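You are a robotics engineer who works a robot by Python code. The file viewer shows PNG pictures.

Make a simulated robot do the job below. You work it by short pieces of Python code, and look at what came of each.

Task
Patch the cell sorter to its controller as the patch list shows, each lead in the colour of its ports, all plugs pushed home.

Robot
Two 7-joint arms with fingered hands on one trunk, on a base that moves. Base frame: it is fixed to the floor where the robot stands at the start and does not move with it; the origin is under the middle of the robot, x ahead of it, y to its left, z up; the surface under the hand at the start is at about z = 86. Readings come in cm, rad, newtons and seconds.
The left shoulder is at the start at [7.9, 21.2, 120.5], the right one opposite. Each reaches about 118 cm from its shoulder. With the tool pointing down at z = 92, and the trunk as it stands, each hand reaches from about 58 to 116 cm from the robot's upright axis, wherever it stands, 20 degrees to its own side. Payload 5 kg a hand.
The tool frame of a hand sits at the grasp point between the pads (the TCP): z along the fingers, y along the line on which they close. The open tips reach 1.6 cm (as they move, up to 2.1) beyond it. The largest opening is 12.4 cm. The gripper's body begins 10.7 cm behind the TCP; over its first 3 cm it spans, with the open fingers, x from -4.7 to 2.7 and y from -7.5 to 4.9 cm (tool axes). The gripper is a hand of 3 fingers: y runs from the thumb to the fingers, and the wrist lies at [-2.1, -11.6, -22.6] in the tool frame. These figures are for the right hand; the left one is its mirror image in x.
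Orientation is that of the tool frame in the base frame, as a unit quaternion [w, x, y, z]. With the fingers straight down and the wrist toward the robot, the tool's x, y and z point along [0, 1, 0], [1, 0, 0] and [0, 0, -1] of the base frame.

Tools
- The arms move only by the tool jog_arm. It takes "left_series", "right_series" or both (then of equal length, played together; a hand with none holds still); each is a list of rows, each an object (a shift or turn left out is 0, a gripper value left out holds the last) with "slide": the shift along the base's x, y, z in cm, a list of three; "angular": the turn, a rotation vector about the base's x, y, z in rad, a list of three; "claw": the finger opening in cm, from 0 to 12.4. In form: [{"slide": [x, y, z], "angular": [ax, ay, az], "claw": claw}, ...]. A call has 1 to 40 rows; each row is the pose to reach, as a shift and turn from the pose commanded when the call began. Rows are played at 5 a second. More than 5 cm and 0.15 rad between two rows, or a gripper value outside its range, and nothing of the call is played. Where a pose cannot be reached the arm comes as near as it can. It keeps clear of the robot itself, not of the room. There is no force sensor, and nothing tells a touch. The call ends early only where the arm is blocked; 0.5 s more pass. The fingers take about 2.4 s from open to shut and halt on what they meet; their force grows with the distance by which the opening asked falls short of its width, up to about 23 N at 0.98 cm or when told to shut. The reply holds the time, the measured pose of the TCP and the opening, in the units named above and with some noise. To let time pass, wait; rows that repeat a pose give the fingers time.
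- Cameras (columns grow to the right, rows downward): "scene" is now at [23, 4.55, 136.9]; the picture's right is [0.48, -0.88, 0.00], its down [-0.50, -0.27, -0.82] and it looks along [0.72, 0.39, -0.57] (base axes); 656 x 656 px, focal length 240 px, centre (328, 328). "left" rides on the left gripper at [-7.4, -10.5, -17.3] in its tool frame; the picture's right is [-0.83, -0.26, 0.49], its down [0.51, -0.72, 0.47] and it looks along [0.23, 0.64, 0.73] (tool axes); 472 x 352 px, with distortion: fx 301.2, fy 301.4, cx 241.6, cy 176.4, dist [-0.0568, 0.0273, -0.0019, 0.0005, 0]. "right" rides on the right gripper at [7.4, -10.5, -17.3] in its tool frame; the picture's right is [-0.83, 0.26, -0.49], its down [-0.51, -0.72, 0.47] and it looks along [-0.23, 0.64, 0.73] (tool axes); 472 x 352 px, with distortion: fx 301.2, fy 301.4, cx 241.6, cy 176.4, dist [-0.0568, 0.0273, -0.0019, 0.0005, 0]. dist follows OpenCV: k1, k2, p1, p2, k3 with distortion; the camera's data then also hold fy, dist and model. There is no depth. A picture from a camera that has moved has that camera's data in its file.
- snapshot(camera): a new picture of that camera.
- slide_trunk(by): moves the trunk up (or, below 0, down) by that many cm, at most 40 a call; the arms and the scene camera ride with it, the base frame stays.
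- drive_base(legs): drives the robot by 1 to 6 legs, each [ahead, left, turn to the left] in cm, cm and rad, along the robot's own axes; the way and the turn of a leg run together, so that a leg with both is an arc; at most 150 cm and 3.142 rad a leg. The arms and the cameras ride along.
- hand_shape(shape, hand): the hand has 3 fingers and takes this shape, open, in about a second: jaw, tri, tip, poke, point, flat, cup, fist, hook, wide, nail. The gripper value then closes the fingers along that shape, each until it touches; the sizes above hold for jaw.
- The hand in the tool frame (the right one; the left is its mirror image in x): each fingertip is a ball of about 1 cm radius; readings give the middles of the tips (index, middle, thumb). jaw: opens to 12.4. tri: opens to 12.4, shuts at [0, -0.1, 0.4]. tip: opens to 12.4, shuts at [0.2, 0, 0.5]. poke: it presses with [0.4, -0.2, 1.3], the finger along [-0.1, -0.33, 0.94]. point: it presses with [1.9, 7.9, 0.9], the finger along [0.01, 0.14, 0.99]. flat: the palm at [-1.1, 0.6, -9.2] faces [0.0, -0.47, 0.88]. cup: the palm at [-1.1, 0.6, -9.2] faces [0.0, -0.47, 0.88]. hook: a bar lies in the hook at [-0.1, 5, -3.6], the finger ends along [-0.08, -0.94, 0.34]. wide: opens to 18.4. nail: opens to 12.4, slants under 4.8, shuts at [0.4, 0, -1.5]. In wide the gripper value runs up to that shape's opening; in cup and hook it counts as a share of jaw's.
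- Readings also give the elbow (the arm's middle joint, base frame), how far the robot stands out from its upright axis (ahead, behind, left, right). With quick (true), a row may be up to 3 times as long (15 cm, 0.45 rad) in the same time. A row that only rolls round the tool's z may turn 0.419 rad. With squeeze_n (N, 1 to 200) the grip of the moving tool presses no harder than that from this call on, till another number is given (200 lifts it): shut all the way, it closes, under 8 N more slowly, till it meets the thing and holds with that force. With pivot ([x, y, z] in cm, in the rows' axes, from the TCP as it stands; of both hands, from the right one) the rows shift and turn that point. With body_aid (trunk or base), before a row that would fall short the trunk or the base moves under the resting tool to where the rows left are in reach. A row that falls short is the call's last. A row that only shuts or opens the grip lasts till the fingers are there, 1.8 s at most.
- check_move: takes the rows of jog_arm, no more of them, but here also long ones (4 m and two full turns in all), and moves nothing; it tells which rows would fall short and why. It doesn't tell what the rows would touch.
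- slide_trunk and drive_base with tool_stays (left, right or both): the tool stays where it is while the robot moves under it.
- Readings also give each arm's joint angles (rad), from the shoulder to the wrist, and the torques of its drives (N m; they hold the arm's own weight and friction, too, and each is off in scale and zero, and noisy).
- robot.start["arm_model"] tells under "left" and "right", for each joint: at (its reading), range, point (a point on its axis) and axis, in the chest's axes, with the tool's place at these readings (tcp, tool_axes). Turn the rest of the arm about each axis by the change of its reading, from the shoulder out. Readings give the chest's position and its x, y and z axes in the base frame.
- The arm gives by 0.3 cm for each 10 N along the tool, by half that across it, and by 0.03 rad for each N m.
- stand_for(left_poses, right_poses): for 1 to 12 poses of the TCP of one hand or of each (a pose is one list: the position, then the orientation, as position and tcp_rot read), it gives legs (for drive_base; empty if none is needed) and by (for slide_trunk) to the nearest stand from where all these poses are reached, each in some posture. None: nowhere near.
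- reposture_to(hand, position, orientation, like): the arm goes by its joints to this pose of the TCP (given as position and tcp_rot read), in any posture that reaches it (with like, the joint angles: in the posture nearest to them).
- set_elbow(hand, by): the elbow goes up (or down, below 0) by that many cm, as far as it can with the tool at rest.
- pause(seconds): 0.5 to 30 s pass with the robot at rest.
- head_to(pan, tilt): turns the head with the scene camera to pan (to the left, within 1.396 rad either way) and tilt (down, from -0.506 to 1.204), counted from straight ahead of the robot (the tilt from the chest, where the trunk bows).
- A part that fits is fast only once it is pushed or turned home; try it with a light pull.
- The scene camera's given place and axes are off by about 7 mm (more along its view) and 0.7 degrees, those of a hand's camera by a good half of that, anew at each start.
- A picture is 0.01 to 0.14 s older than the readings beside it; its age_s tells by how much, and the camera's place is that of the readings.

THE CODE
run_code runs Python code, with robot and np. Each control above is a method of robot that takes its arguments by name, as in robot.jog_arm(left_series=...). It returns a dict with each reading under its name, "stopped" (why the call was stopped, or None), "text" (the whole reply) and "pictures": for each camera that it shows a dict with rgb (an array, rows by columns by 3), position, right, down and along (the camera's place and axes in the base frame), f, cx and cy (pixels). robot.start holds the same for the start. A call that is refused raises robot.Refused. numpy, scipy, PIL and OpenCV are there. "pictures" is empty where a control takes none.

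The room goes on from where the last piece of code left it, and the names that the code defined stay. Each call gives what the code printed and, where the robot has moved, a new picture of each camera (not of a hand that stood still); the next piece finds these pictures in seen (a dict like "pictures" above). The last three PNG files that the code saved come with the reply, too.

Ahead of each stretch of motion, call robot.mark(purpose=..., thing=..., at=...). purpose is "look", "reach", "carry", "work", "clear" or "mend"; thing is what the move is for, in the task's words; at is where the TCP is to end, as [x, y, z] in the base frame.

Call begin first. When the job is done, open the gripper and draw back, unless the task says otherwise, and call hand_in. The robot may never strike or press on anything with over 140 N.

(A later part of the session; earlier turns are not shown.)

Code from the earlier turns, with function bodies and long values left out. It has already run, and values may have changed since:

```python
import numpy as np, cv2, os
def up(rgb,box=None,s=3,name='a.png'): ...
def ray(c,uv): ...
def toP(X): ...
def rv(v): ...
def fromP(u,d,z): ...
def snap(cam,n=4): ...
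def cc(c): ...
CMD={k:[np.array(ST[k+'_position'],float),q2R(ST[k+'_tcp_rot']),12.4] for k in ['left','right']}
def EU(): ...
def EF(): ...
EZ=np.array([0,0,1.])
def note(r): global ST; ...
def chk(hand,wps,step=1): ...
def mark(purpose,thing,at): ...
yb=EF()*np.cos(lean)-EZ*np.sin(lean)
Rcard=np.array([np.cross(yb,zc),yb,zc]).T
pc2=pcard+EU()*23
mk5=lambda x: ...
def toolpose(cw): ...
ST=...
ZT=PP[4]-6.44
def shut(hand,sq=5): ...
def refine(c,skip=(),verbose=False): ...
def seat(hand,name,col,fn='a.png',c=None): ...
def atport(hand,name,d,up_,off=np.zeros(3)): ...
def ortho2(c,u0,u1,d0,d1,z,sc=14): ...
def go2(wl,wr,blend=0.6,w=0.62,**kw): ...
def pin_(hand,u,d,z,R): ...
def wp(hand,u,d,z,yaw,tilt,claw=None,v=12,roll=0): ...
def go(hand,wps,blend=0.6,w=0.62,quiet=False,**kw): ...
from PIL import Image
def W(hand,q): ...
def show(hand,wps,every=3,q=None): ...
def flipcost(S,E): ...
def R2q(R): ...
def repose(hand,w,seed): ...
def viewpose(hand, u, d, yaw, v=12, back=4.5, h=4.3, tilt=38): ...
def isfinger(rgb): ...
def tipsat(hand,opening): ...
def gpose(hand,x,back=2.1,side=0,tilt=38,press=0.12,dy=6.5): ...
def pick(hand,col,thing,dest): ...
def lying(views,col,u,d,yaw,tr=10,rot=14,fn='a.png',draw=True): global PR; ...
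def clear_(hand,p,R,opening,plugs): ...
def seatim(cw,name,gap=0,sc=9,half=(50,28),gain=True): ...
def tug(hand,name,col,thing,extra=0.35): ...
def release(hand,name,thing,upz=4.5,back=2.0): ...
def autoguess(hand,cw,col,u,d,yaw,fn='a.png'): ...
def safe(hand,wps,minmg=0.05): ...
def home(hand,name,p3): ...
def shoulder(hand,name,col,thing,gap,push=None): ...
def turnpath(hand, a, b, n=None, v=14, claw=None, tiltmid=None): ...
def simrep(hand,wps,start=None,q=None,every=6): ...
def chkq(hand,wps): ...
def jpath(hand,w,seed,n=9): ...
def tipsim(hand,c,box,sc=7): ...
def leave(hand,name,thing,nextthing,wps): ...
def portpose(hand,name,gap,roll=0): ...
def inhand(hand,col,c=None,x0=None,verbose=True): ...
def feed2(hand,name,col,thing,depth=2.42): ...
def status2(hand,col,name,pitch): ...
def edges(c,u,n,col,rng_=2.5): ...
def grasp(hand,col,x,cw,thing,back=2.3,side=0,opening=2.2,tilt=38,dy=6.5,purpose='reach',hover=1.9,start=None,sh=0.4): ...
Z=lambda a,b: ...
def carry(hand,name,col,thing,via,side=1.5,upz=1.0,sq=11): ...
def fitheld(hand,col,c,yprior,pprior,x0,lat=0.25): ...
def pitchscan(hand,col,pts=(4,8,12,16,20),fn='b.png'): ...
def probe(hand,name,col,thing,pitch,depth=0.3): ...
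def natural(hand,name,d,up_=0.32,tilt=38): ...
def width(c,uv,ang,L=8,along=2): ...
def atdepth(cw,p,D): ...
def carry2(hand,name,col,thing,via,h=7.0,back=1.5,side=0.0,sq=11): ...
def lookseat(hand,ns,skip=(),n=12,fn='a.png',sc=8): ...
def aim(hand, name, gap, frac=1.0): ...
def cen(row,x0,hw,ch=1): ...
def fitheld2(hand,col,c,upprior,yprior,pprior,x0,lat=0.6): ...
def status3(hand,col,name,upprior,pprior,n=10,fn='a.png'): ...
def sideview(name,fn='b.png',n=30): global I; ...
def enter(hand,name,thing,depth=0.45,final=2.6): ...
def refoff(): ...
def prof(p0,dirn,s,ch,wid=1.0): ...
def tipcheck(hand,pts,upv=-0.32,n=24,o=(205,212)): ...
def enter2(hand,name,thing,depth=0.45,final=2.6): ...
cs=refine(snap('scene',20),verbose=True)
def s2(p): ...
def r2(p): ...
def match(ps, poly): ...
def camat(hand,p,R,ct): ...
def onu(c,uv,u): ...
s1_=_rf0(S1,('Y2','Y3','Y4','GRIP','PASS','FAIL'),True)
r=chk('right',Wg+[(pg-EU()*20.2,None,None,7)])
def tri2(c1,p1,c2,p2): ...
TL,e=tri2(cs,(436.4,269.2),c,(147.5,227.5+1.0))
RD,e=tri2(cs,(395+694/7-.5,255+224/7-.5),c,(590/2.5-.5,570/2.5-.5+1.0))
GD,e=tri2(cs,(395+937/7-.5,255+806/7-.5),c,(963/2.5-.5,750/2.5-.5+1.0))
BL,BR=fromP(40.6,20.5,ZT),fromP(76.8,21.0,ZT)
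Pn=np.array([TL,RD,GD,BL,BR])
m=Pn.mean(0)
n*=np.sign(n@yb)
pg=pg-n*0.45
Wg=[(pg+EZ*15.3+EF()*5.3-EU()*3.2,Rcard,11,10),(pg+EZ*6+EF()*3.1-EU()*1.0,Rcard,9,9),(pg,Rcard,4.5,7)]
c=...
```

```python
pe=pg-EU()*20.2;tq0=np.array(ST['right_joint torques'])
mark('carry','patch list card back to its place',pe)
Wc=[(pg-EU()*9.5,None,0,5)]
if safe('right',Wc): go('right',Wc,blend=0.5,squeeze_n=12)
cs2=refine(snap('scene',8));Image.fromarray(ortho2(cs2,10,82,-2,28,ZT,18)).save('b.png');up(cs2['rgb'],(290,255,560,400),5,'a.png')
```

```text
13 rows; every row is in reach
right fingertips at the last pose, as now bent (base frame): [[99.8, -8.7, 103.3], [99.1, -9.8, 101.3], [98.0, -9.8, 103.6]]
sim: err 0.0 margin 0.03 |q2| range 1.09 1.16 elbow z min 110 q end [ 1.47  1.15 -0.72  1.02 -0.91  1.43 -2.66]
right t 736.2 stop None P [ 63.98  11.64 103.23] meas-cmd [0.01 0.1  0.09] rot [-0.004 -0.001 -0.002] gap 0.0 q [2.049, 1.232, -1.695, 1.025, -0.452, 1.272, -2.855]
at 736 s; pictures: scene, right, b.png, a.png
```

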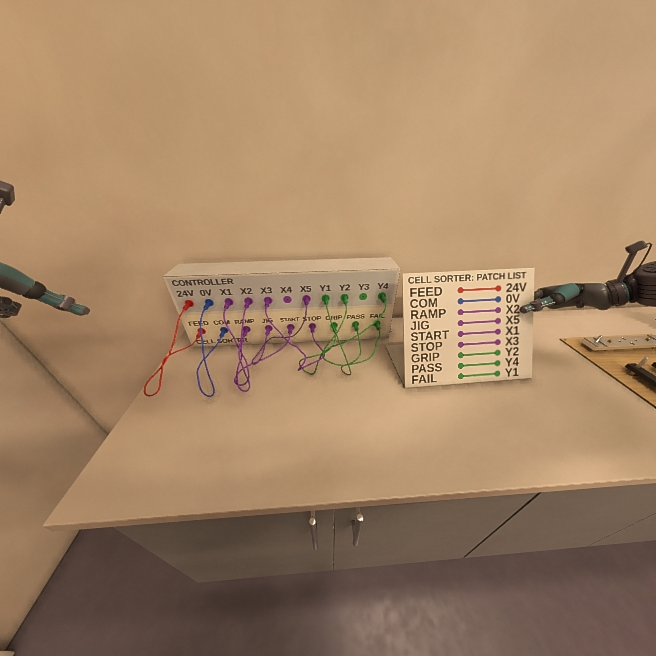

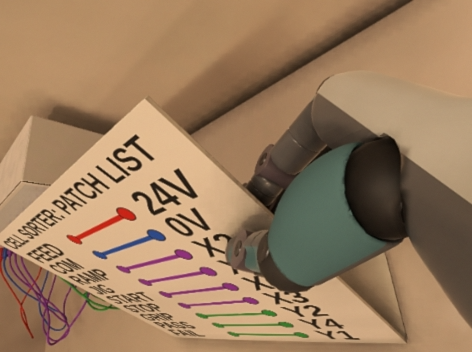

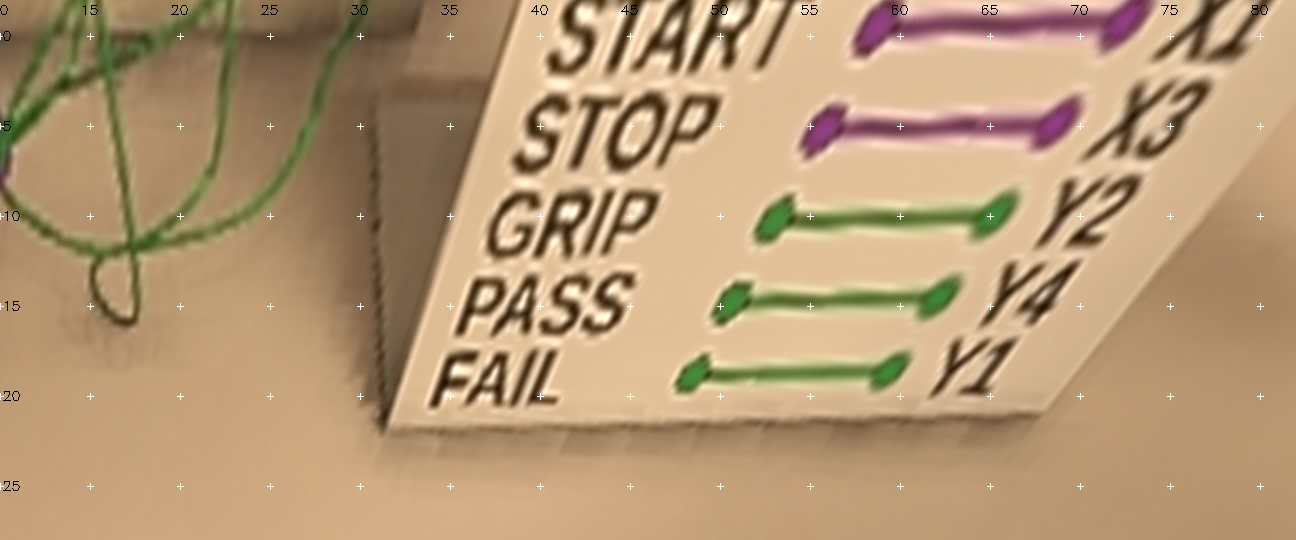

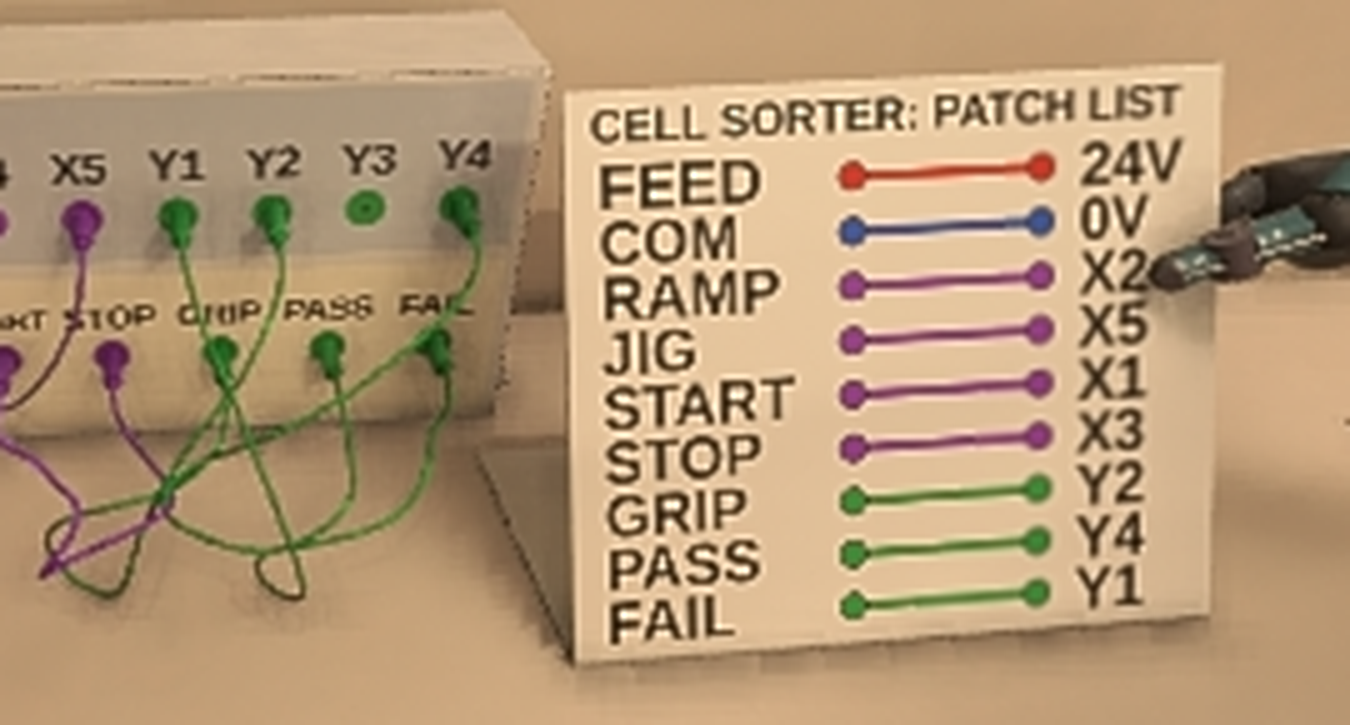

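```python
pe=pg-EU()*21.0+EF()*0.3
mark('carry','patch list card back to its place',pe)
Wc=[(pe,rv(np.array([0,0,-0.06]))@Rcard,0,4.5)]
if safe('right',Wc): go('right',Wc,blend=0.5,squeeze_n=12)
cs2=refine(snap('scene',12),verbose=True);Image.fromarray(np.vstack([ortho2(s1_,10,82,12,28,ZT,18),ortho2(cs2,10,82,-2,28,ZT,18)])).save('b.png');up(cs2['rgb'],(280,255,530,405),5,'a.png')
```

```text
16 rows; every row is in reach
right fingertips at the last pose, as now bent (base frame): [[96.7, 2.3, 103.3], [95.9, 1.2, 101.3], [94.9, 1.4, 103.6]]
sim: err 0.0 margin 0.18 |q2| range 1.19 1.24 elbow z min 109 q end [ 1.31  1.19 -0.65  1.39 -0.97  1.15 -2.43]
right t 739.8 stop None P [ 52.63  11.24 103.14] meas-cmd [ 0.16  0.01 -0.  ] rot [ 0.001  0.003 -0.   ] gap 0.0 q [2.089, 1.299, -1.723, 1.391, -0.524, 0.963, -2.663]
at 740 s; pictures: scene, right, b.png, a.png
```

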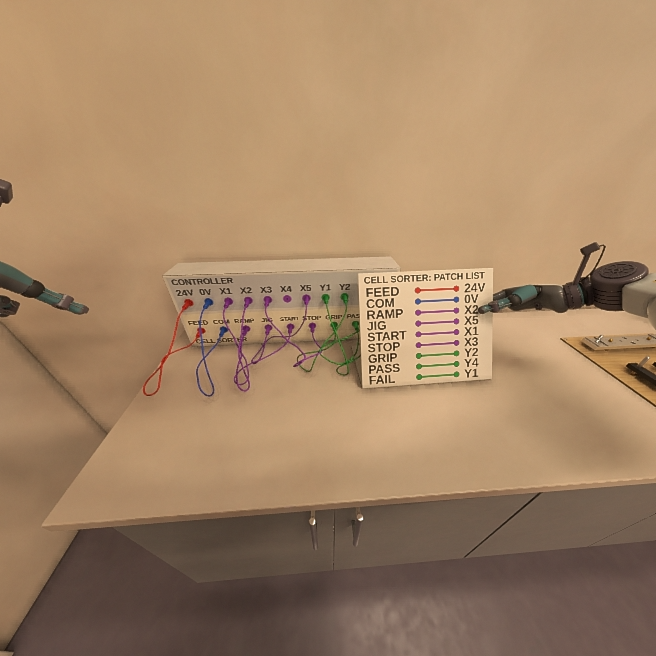

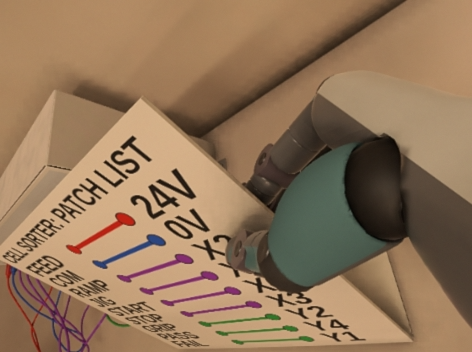

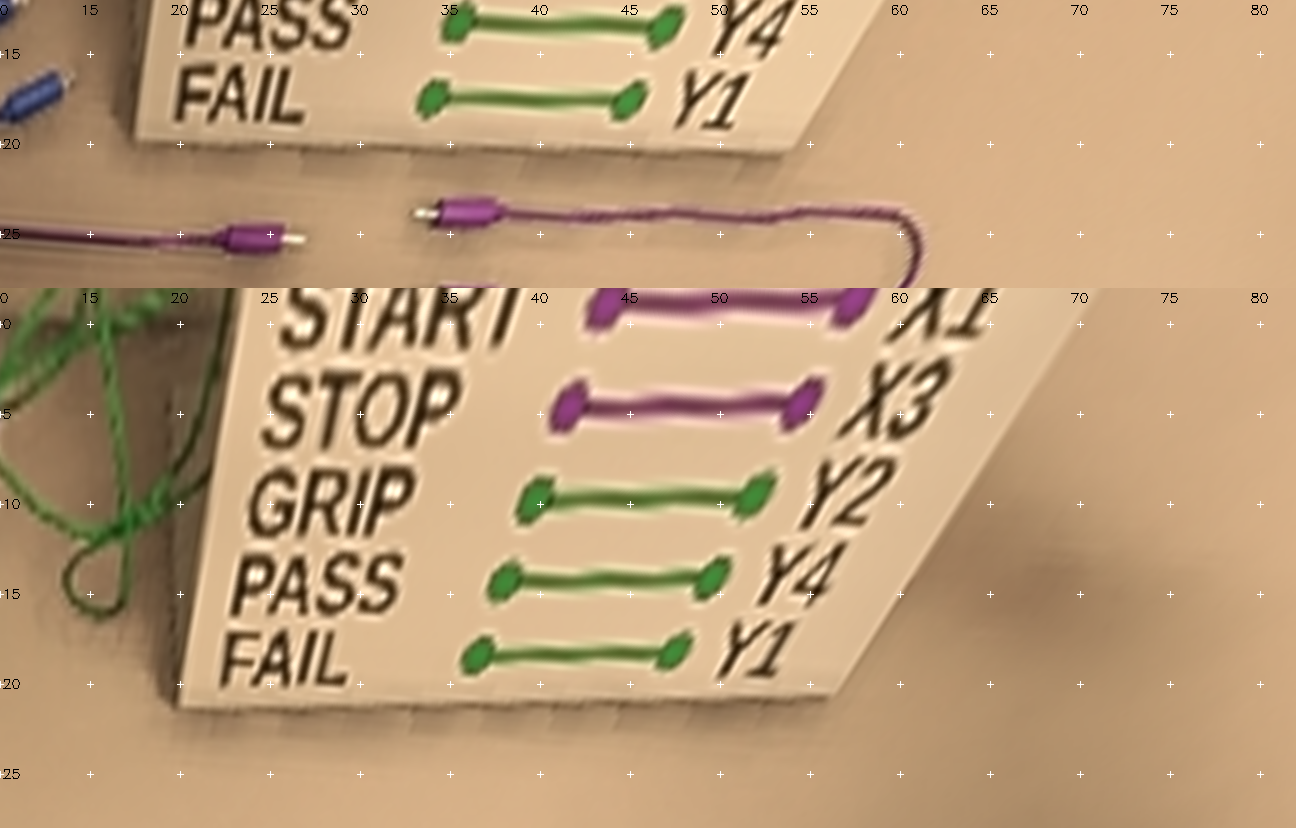

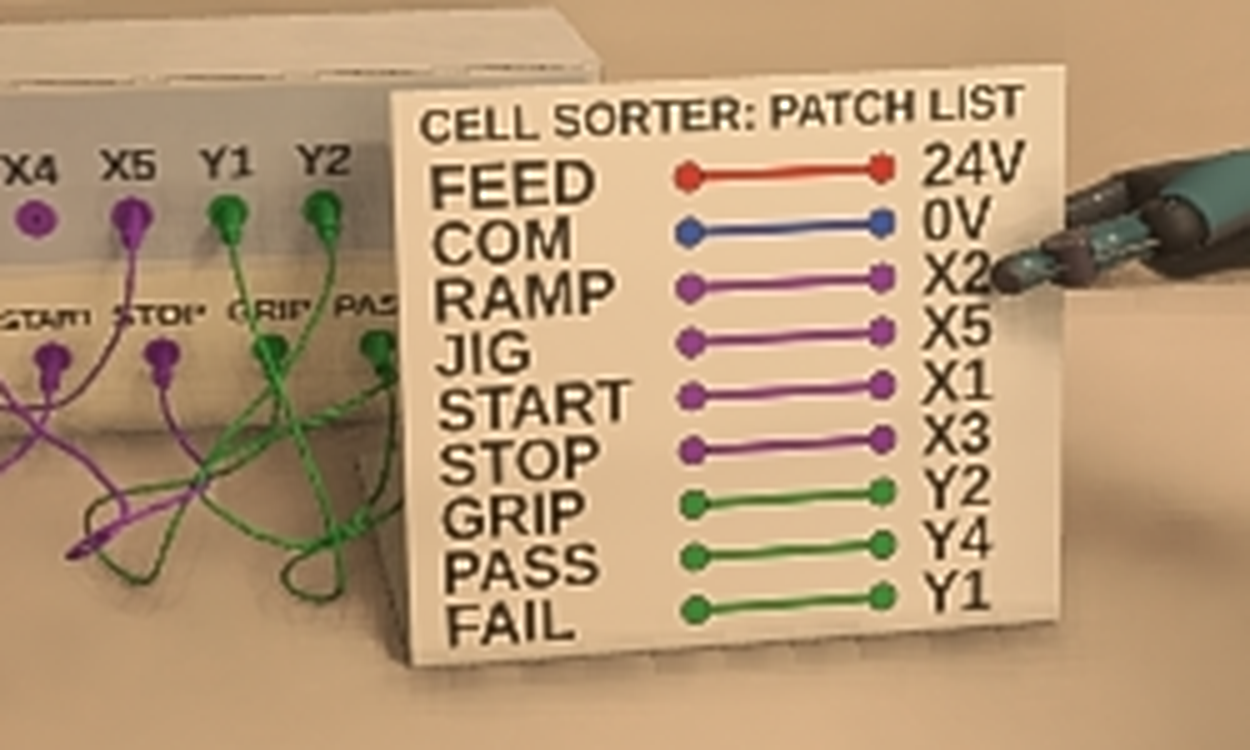

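```python
p=CMD['right'][0].copy()
Wc=[(None,None,5,5,0.7),(p+EZ*6+EF()*3.1+EU()*0.7,None,9,8),(p+EZ*16+EF()*6.3+EU()*2,None,12.4,10)]
mark('clear','patch list card',Wc[-1][0])
if safe('right',Wc): go('right',Wc,blend=0.4)
cw=refine(snap('right',16),verbose=True);print(toP(cw['position']).round(1))
Image.fromarray(np.clip((cw['rgb']/170.)**0.7*235,0,255).astype(np.uint8)).resize((1416,1056),Image.LANCZOS).save('a.png')
Image.fromarray(np.vstack([seatim(cw,k,sc=12,half=(36,16)) for k in ('Y4','FAIL','PASS')])).save('b.png')
```

```text
17 rows; every row is in reach
right fingertips at the last pose, as now bent (base frame): [[103.3, 2.2, 119.4], [102.5, 1.1, 117.3], [101.5, 1.3, 119.6]]
sim: err 0.0 margin 0.37 |q2| range 1.07 1.3 elbow z min 114 q end [ 1.8   1.07 -0.84  1.12 -1.02  1.38 -2.32]
right t 745.2 stop None P [ 54.49   4.94 118.99] meas-cmd [ 0.02  0.   -0.15] rot [ 0.002  0.002 -0.001] gap 10.94 q [2.278, 1.147, -1.667, 1.127, -0.595, 1.196, -2.496]
[ 67.7   8.7 134.4]
at 746 s; pictures: scene, right, a.png, b.png
```

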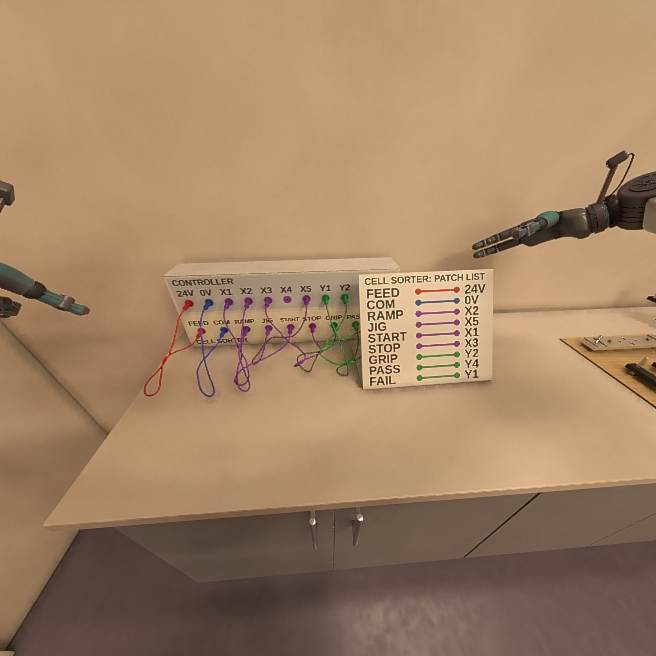

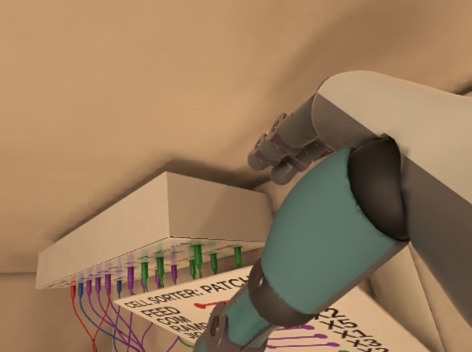

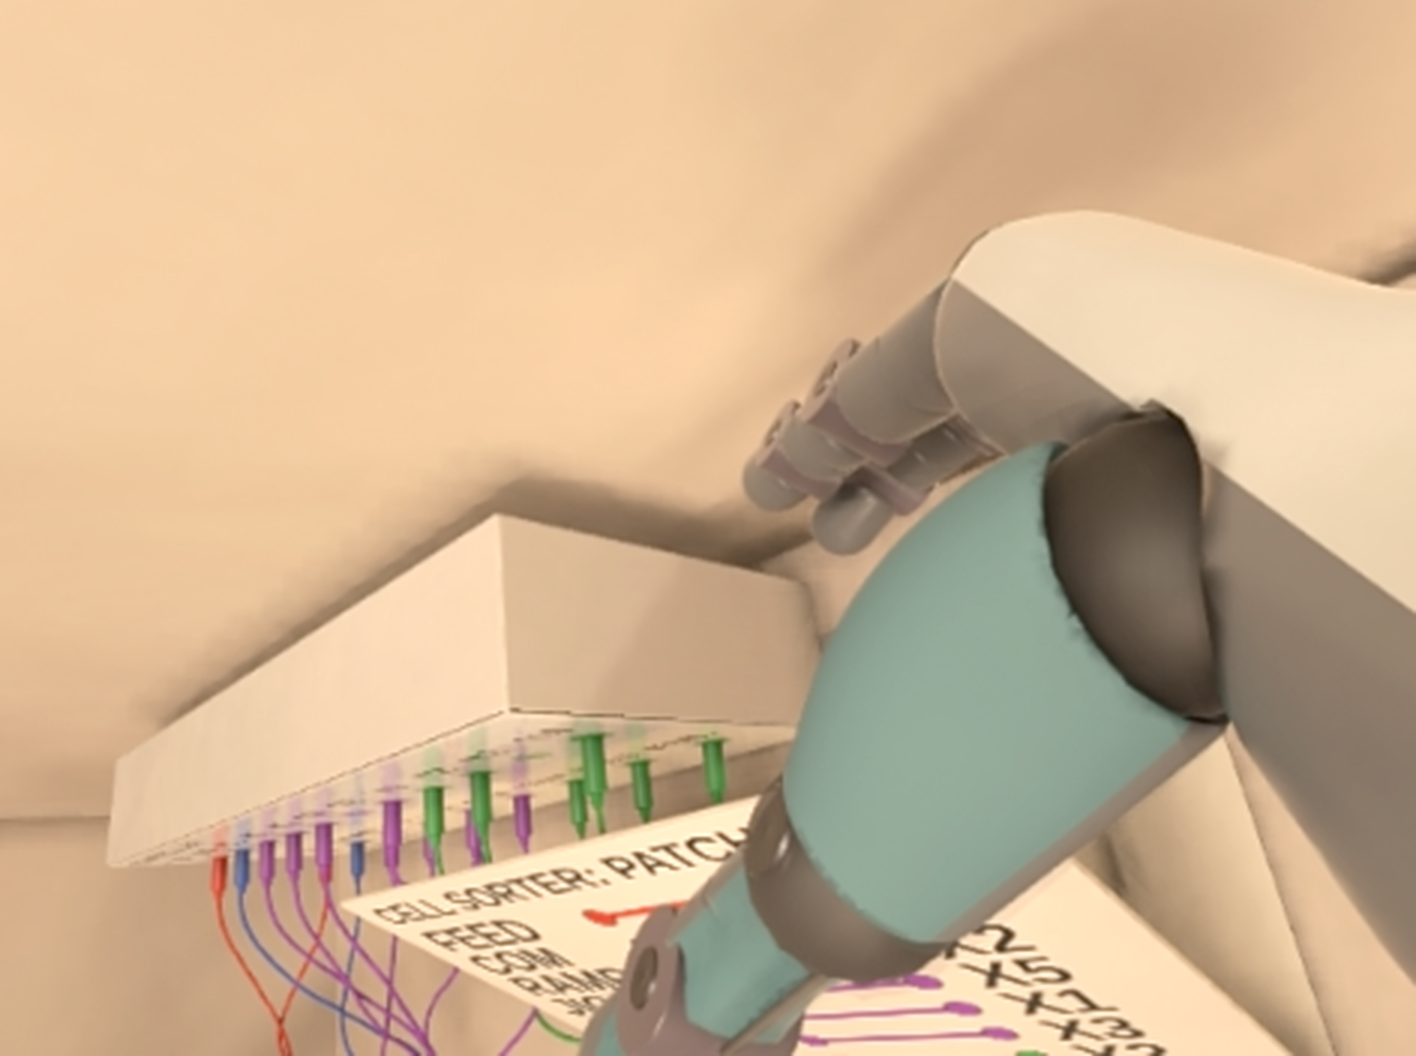

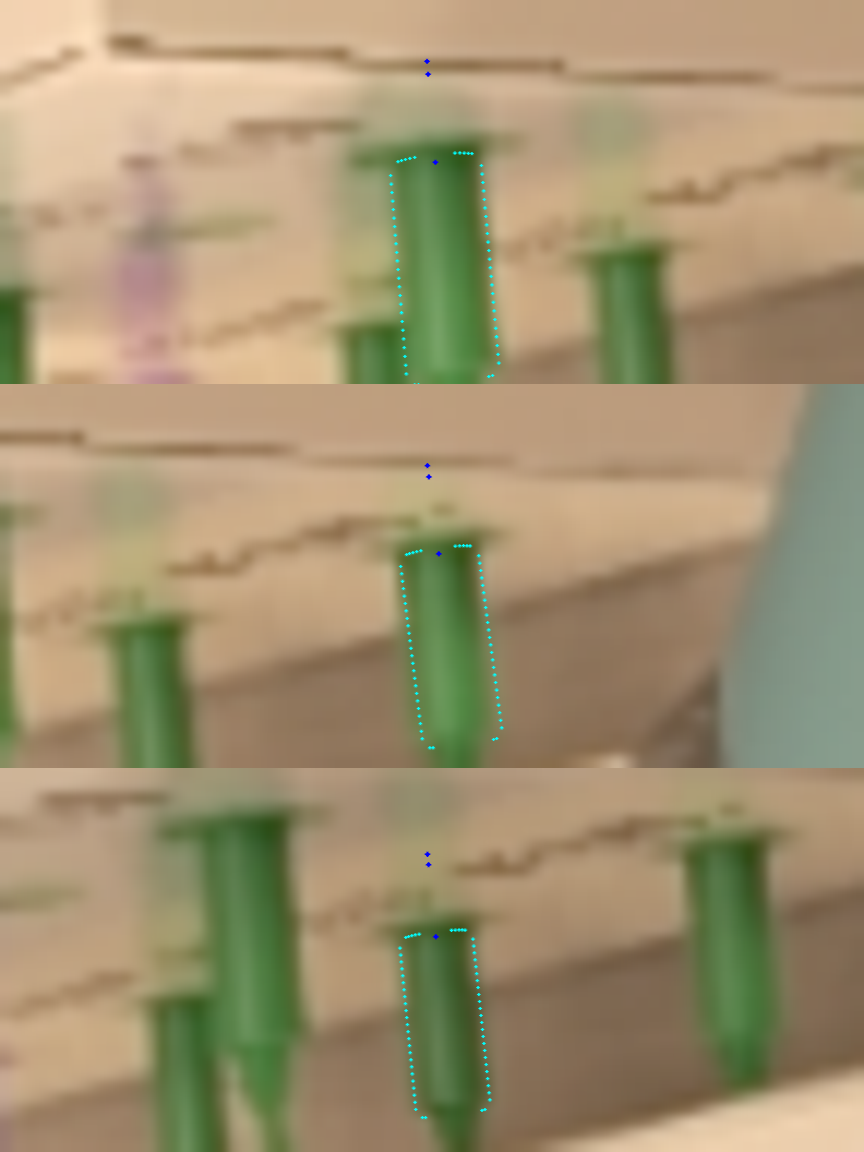

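```python
up(np.clip((cw['rgb']/170.)**0.7*235,0,255).astype(np.uint8),(62,236,252,310),7,'a.png')
Wc=[(fromP(64,15,128),None,12.4,14)]
mark('clear','patch list card',Wc[-1][0])
if safe('right',Wc): go('right',Wc,blend=0.5)
cs2=refine(snap('scene',12),verbose=True);Image.fromarray(np.vstack([ortho2(s1_,10,82,12,28,ZT,18),ortho2(cs2,10,82,12,28,ZT,18)])).save('b.png');up(cs2['rgb'],(135,250,505,410),4,'c.png')
```

```text
9 rows; every row is in reach
right fingertips at the last pose, as now bent (base frame): [[101.9, -8.6, 125.1], [100.9, -9.5, 123.0], [89.6, -12.1, 131.5]]
sim: err 0.0 margin 0.49 |q2| range 1.15 1.27 elbow z min 121 q end [ 2.02  1.27 -1.04  1.12 -0.86  1.52 -2.35]
right t 747.7 stop None P [ 63.98  15.07 127.95] meas-cmd [-0.02  0.07 -0.05] rot [ 0.002  0.002 -0.001] gap 12.38 q [2.4, 1.302, -1.597, 1.129, -0.661, 1.428, -2.436]
at 748 s; pictures: scene, right, a.png, b.png, c.png
```

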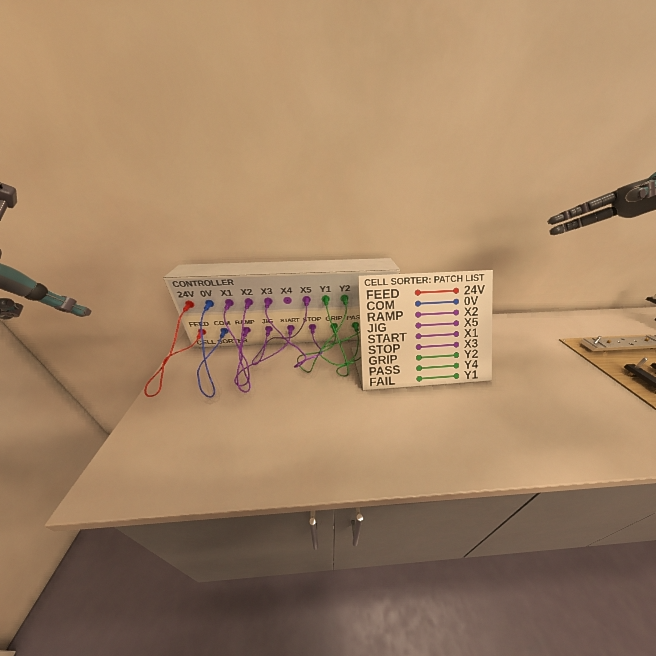

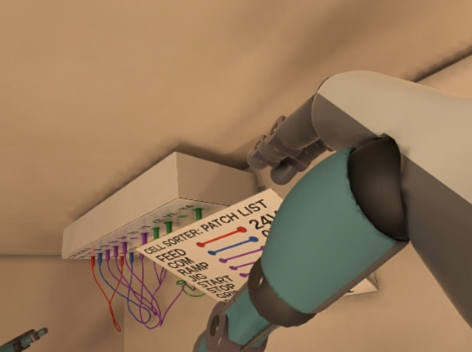

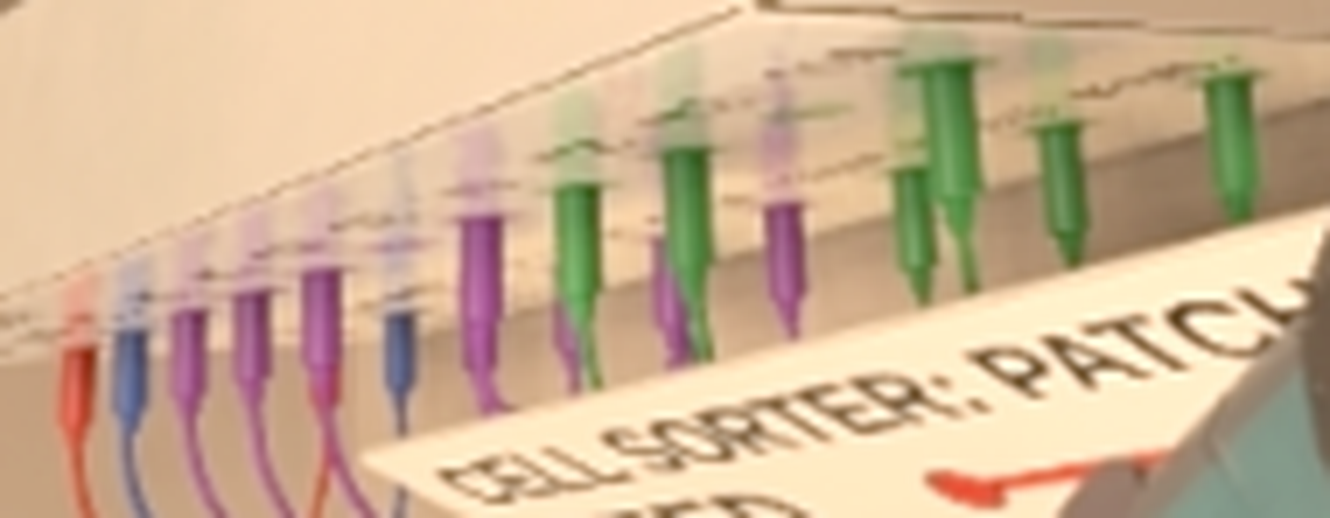

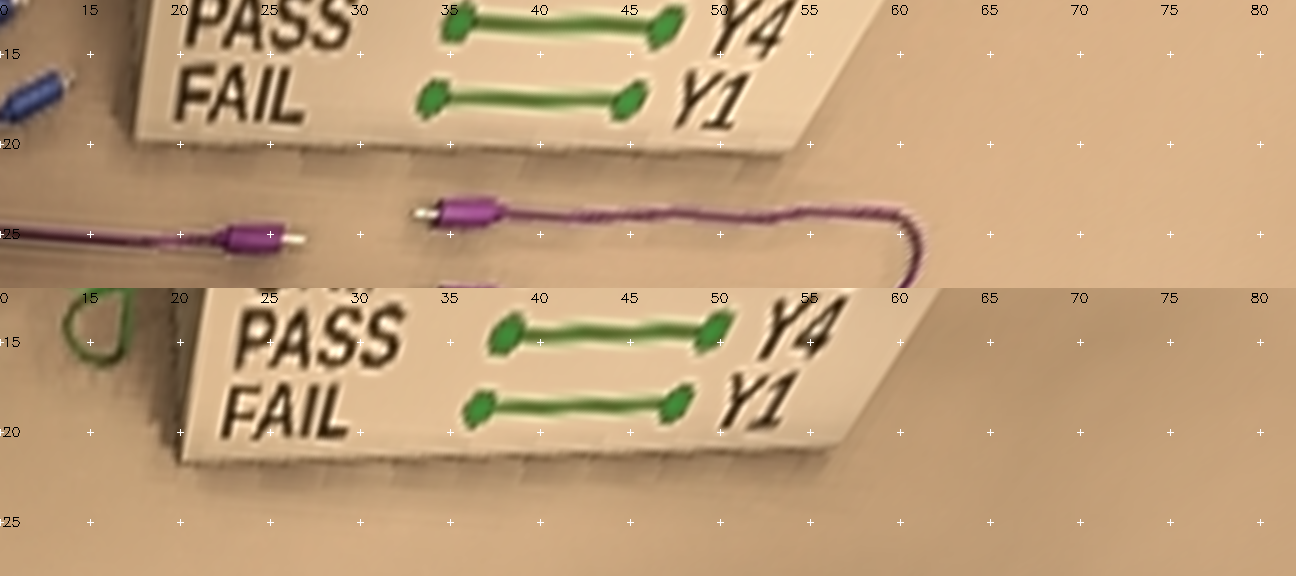

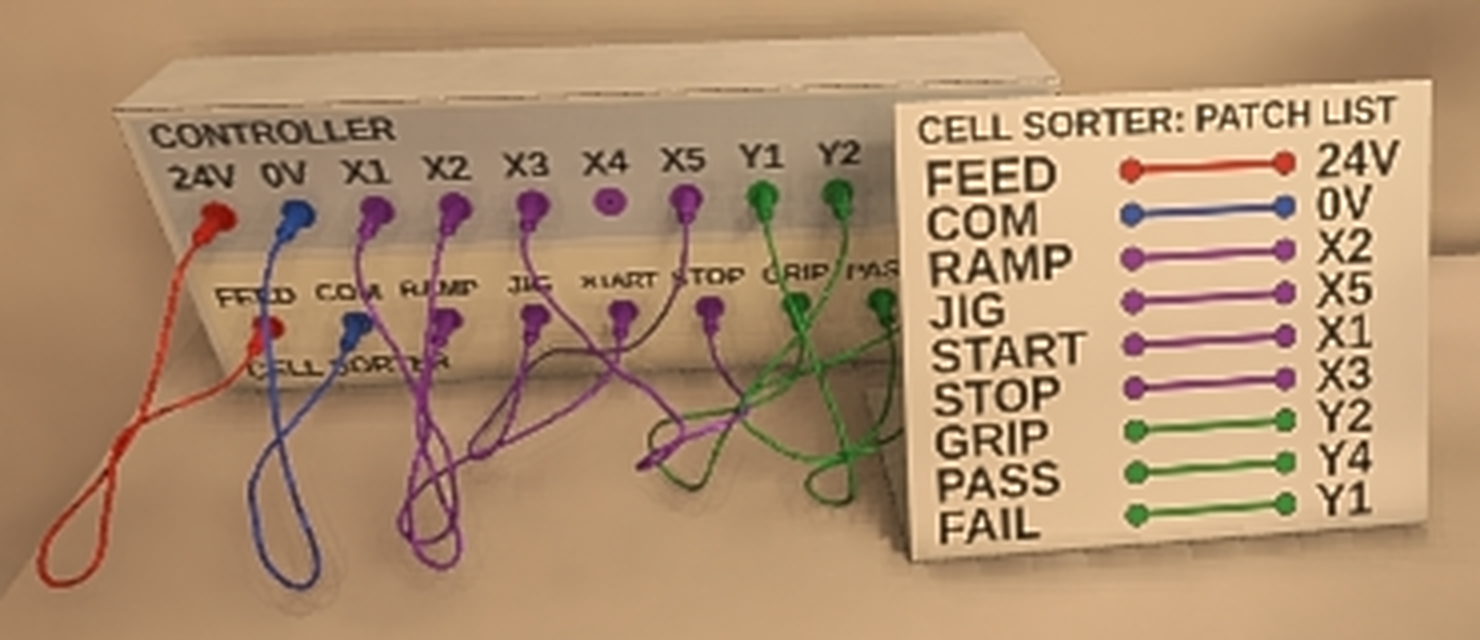

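Request:
hand_in()

```text
Handed in.
```

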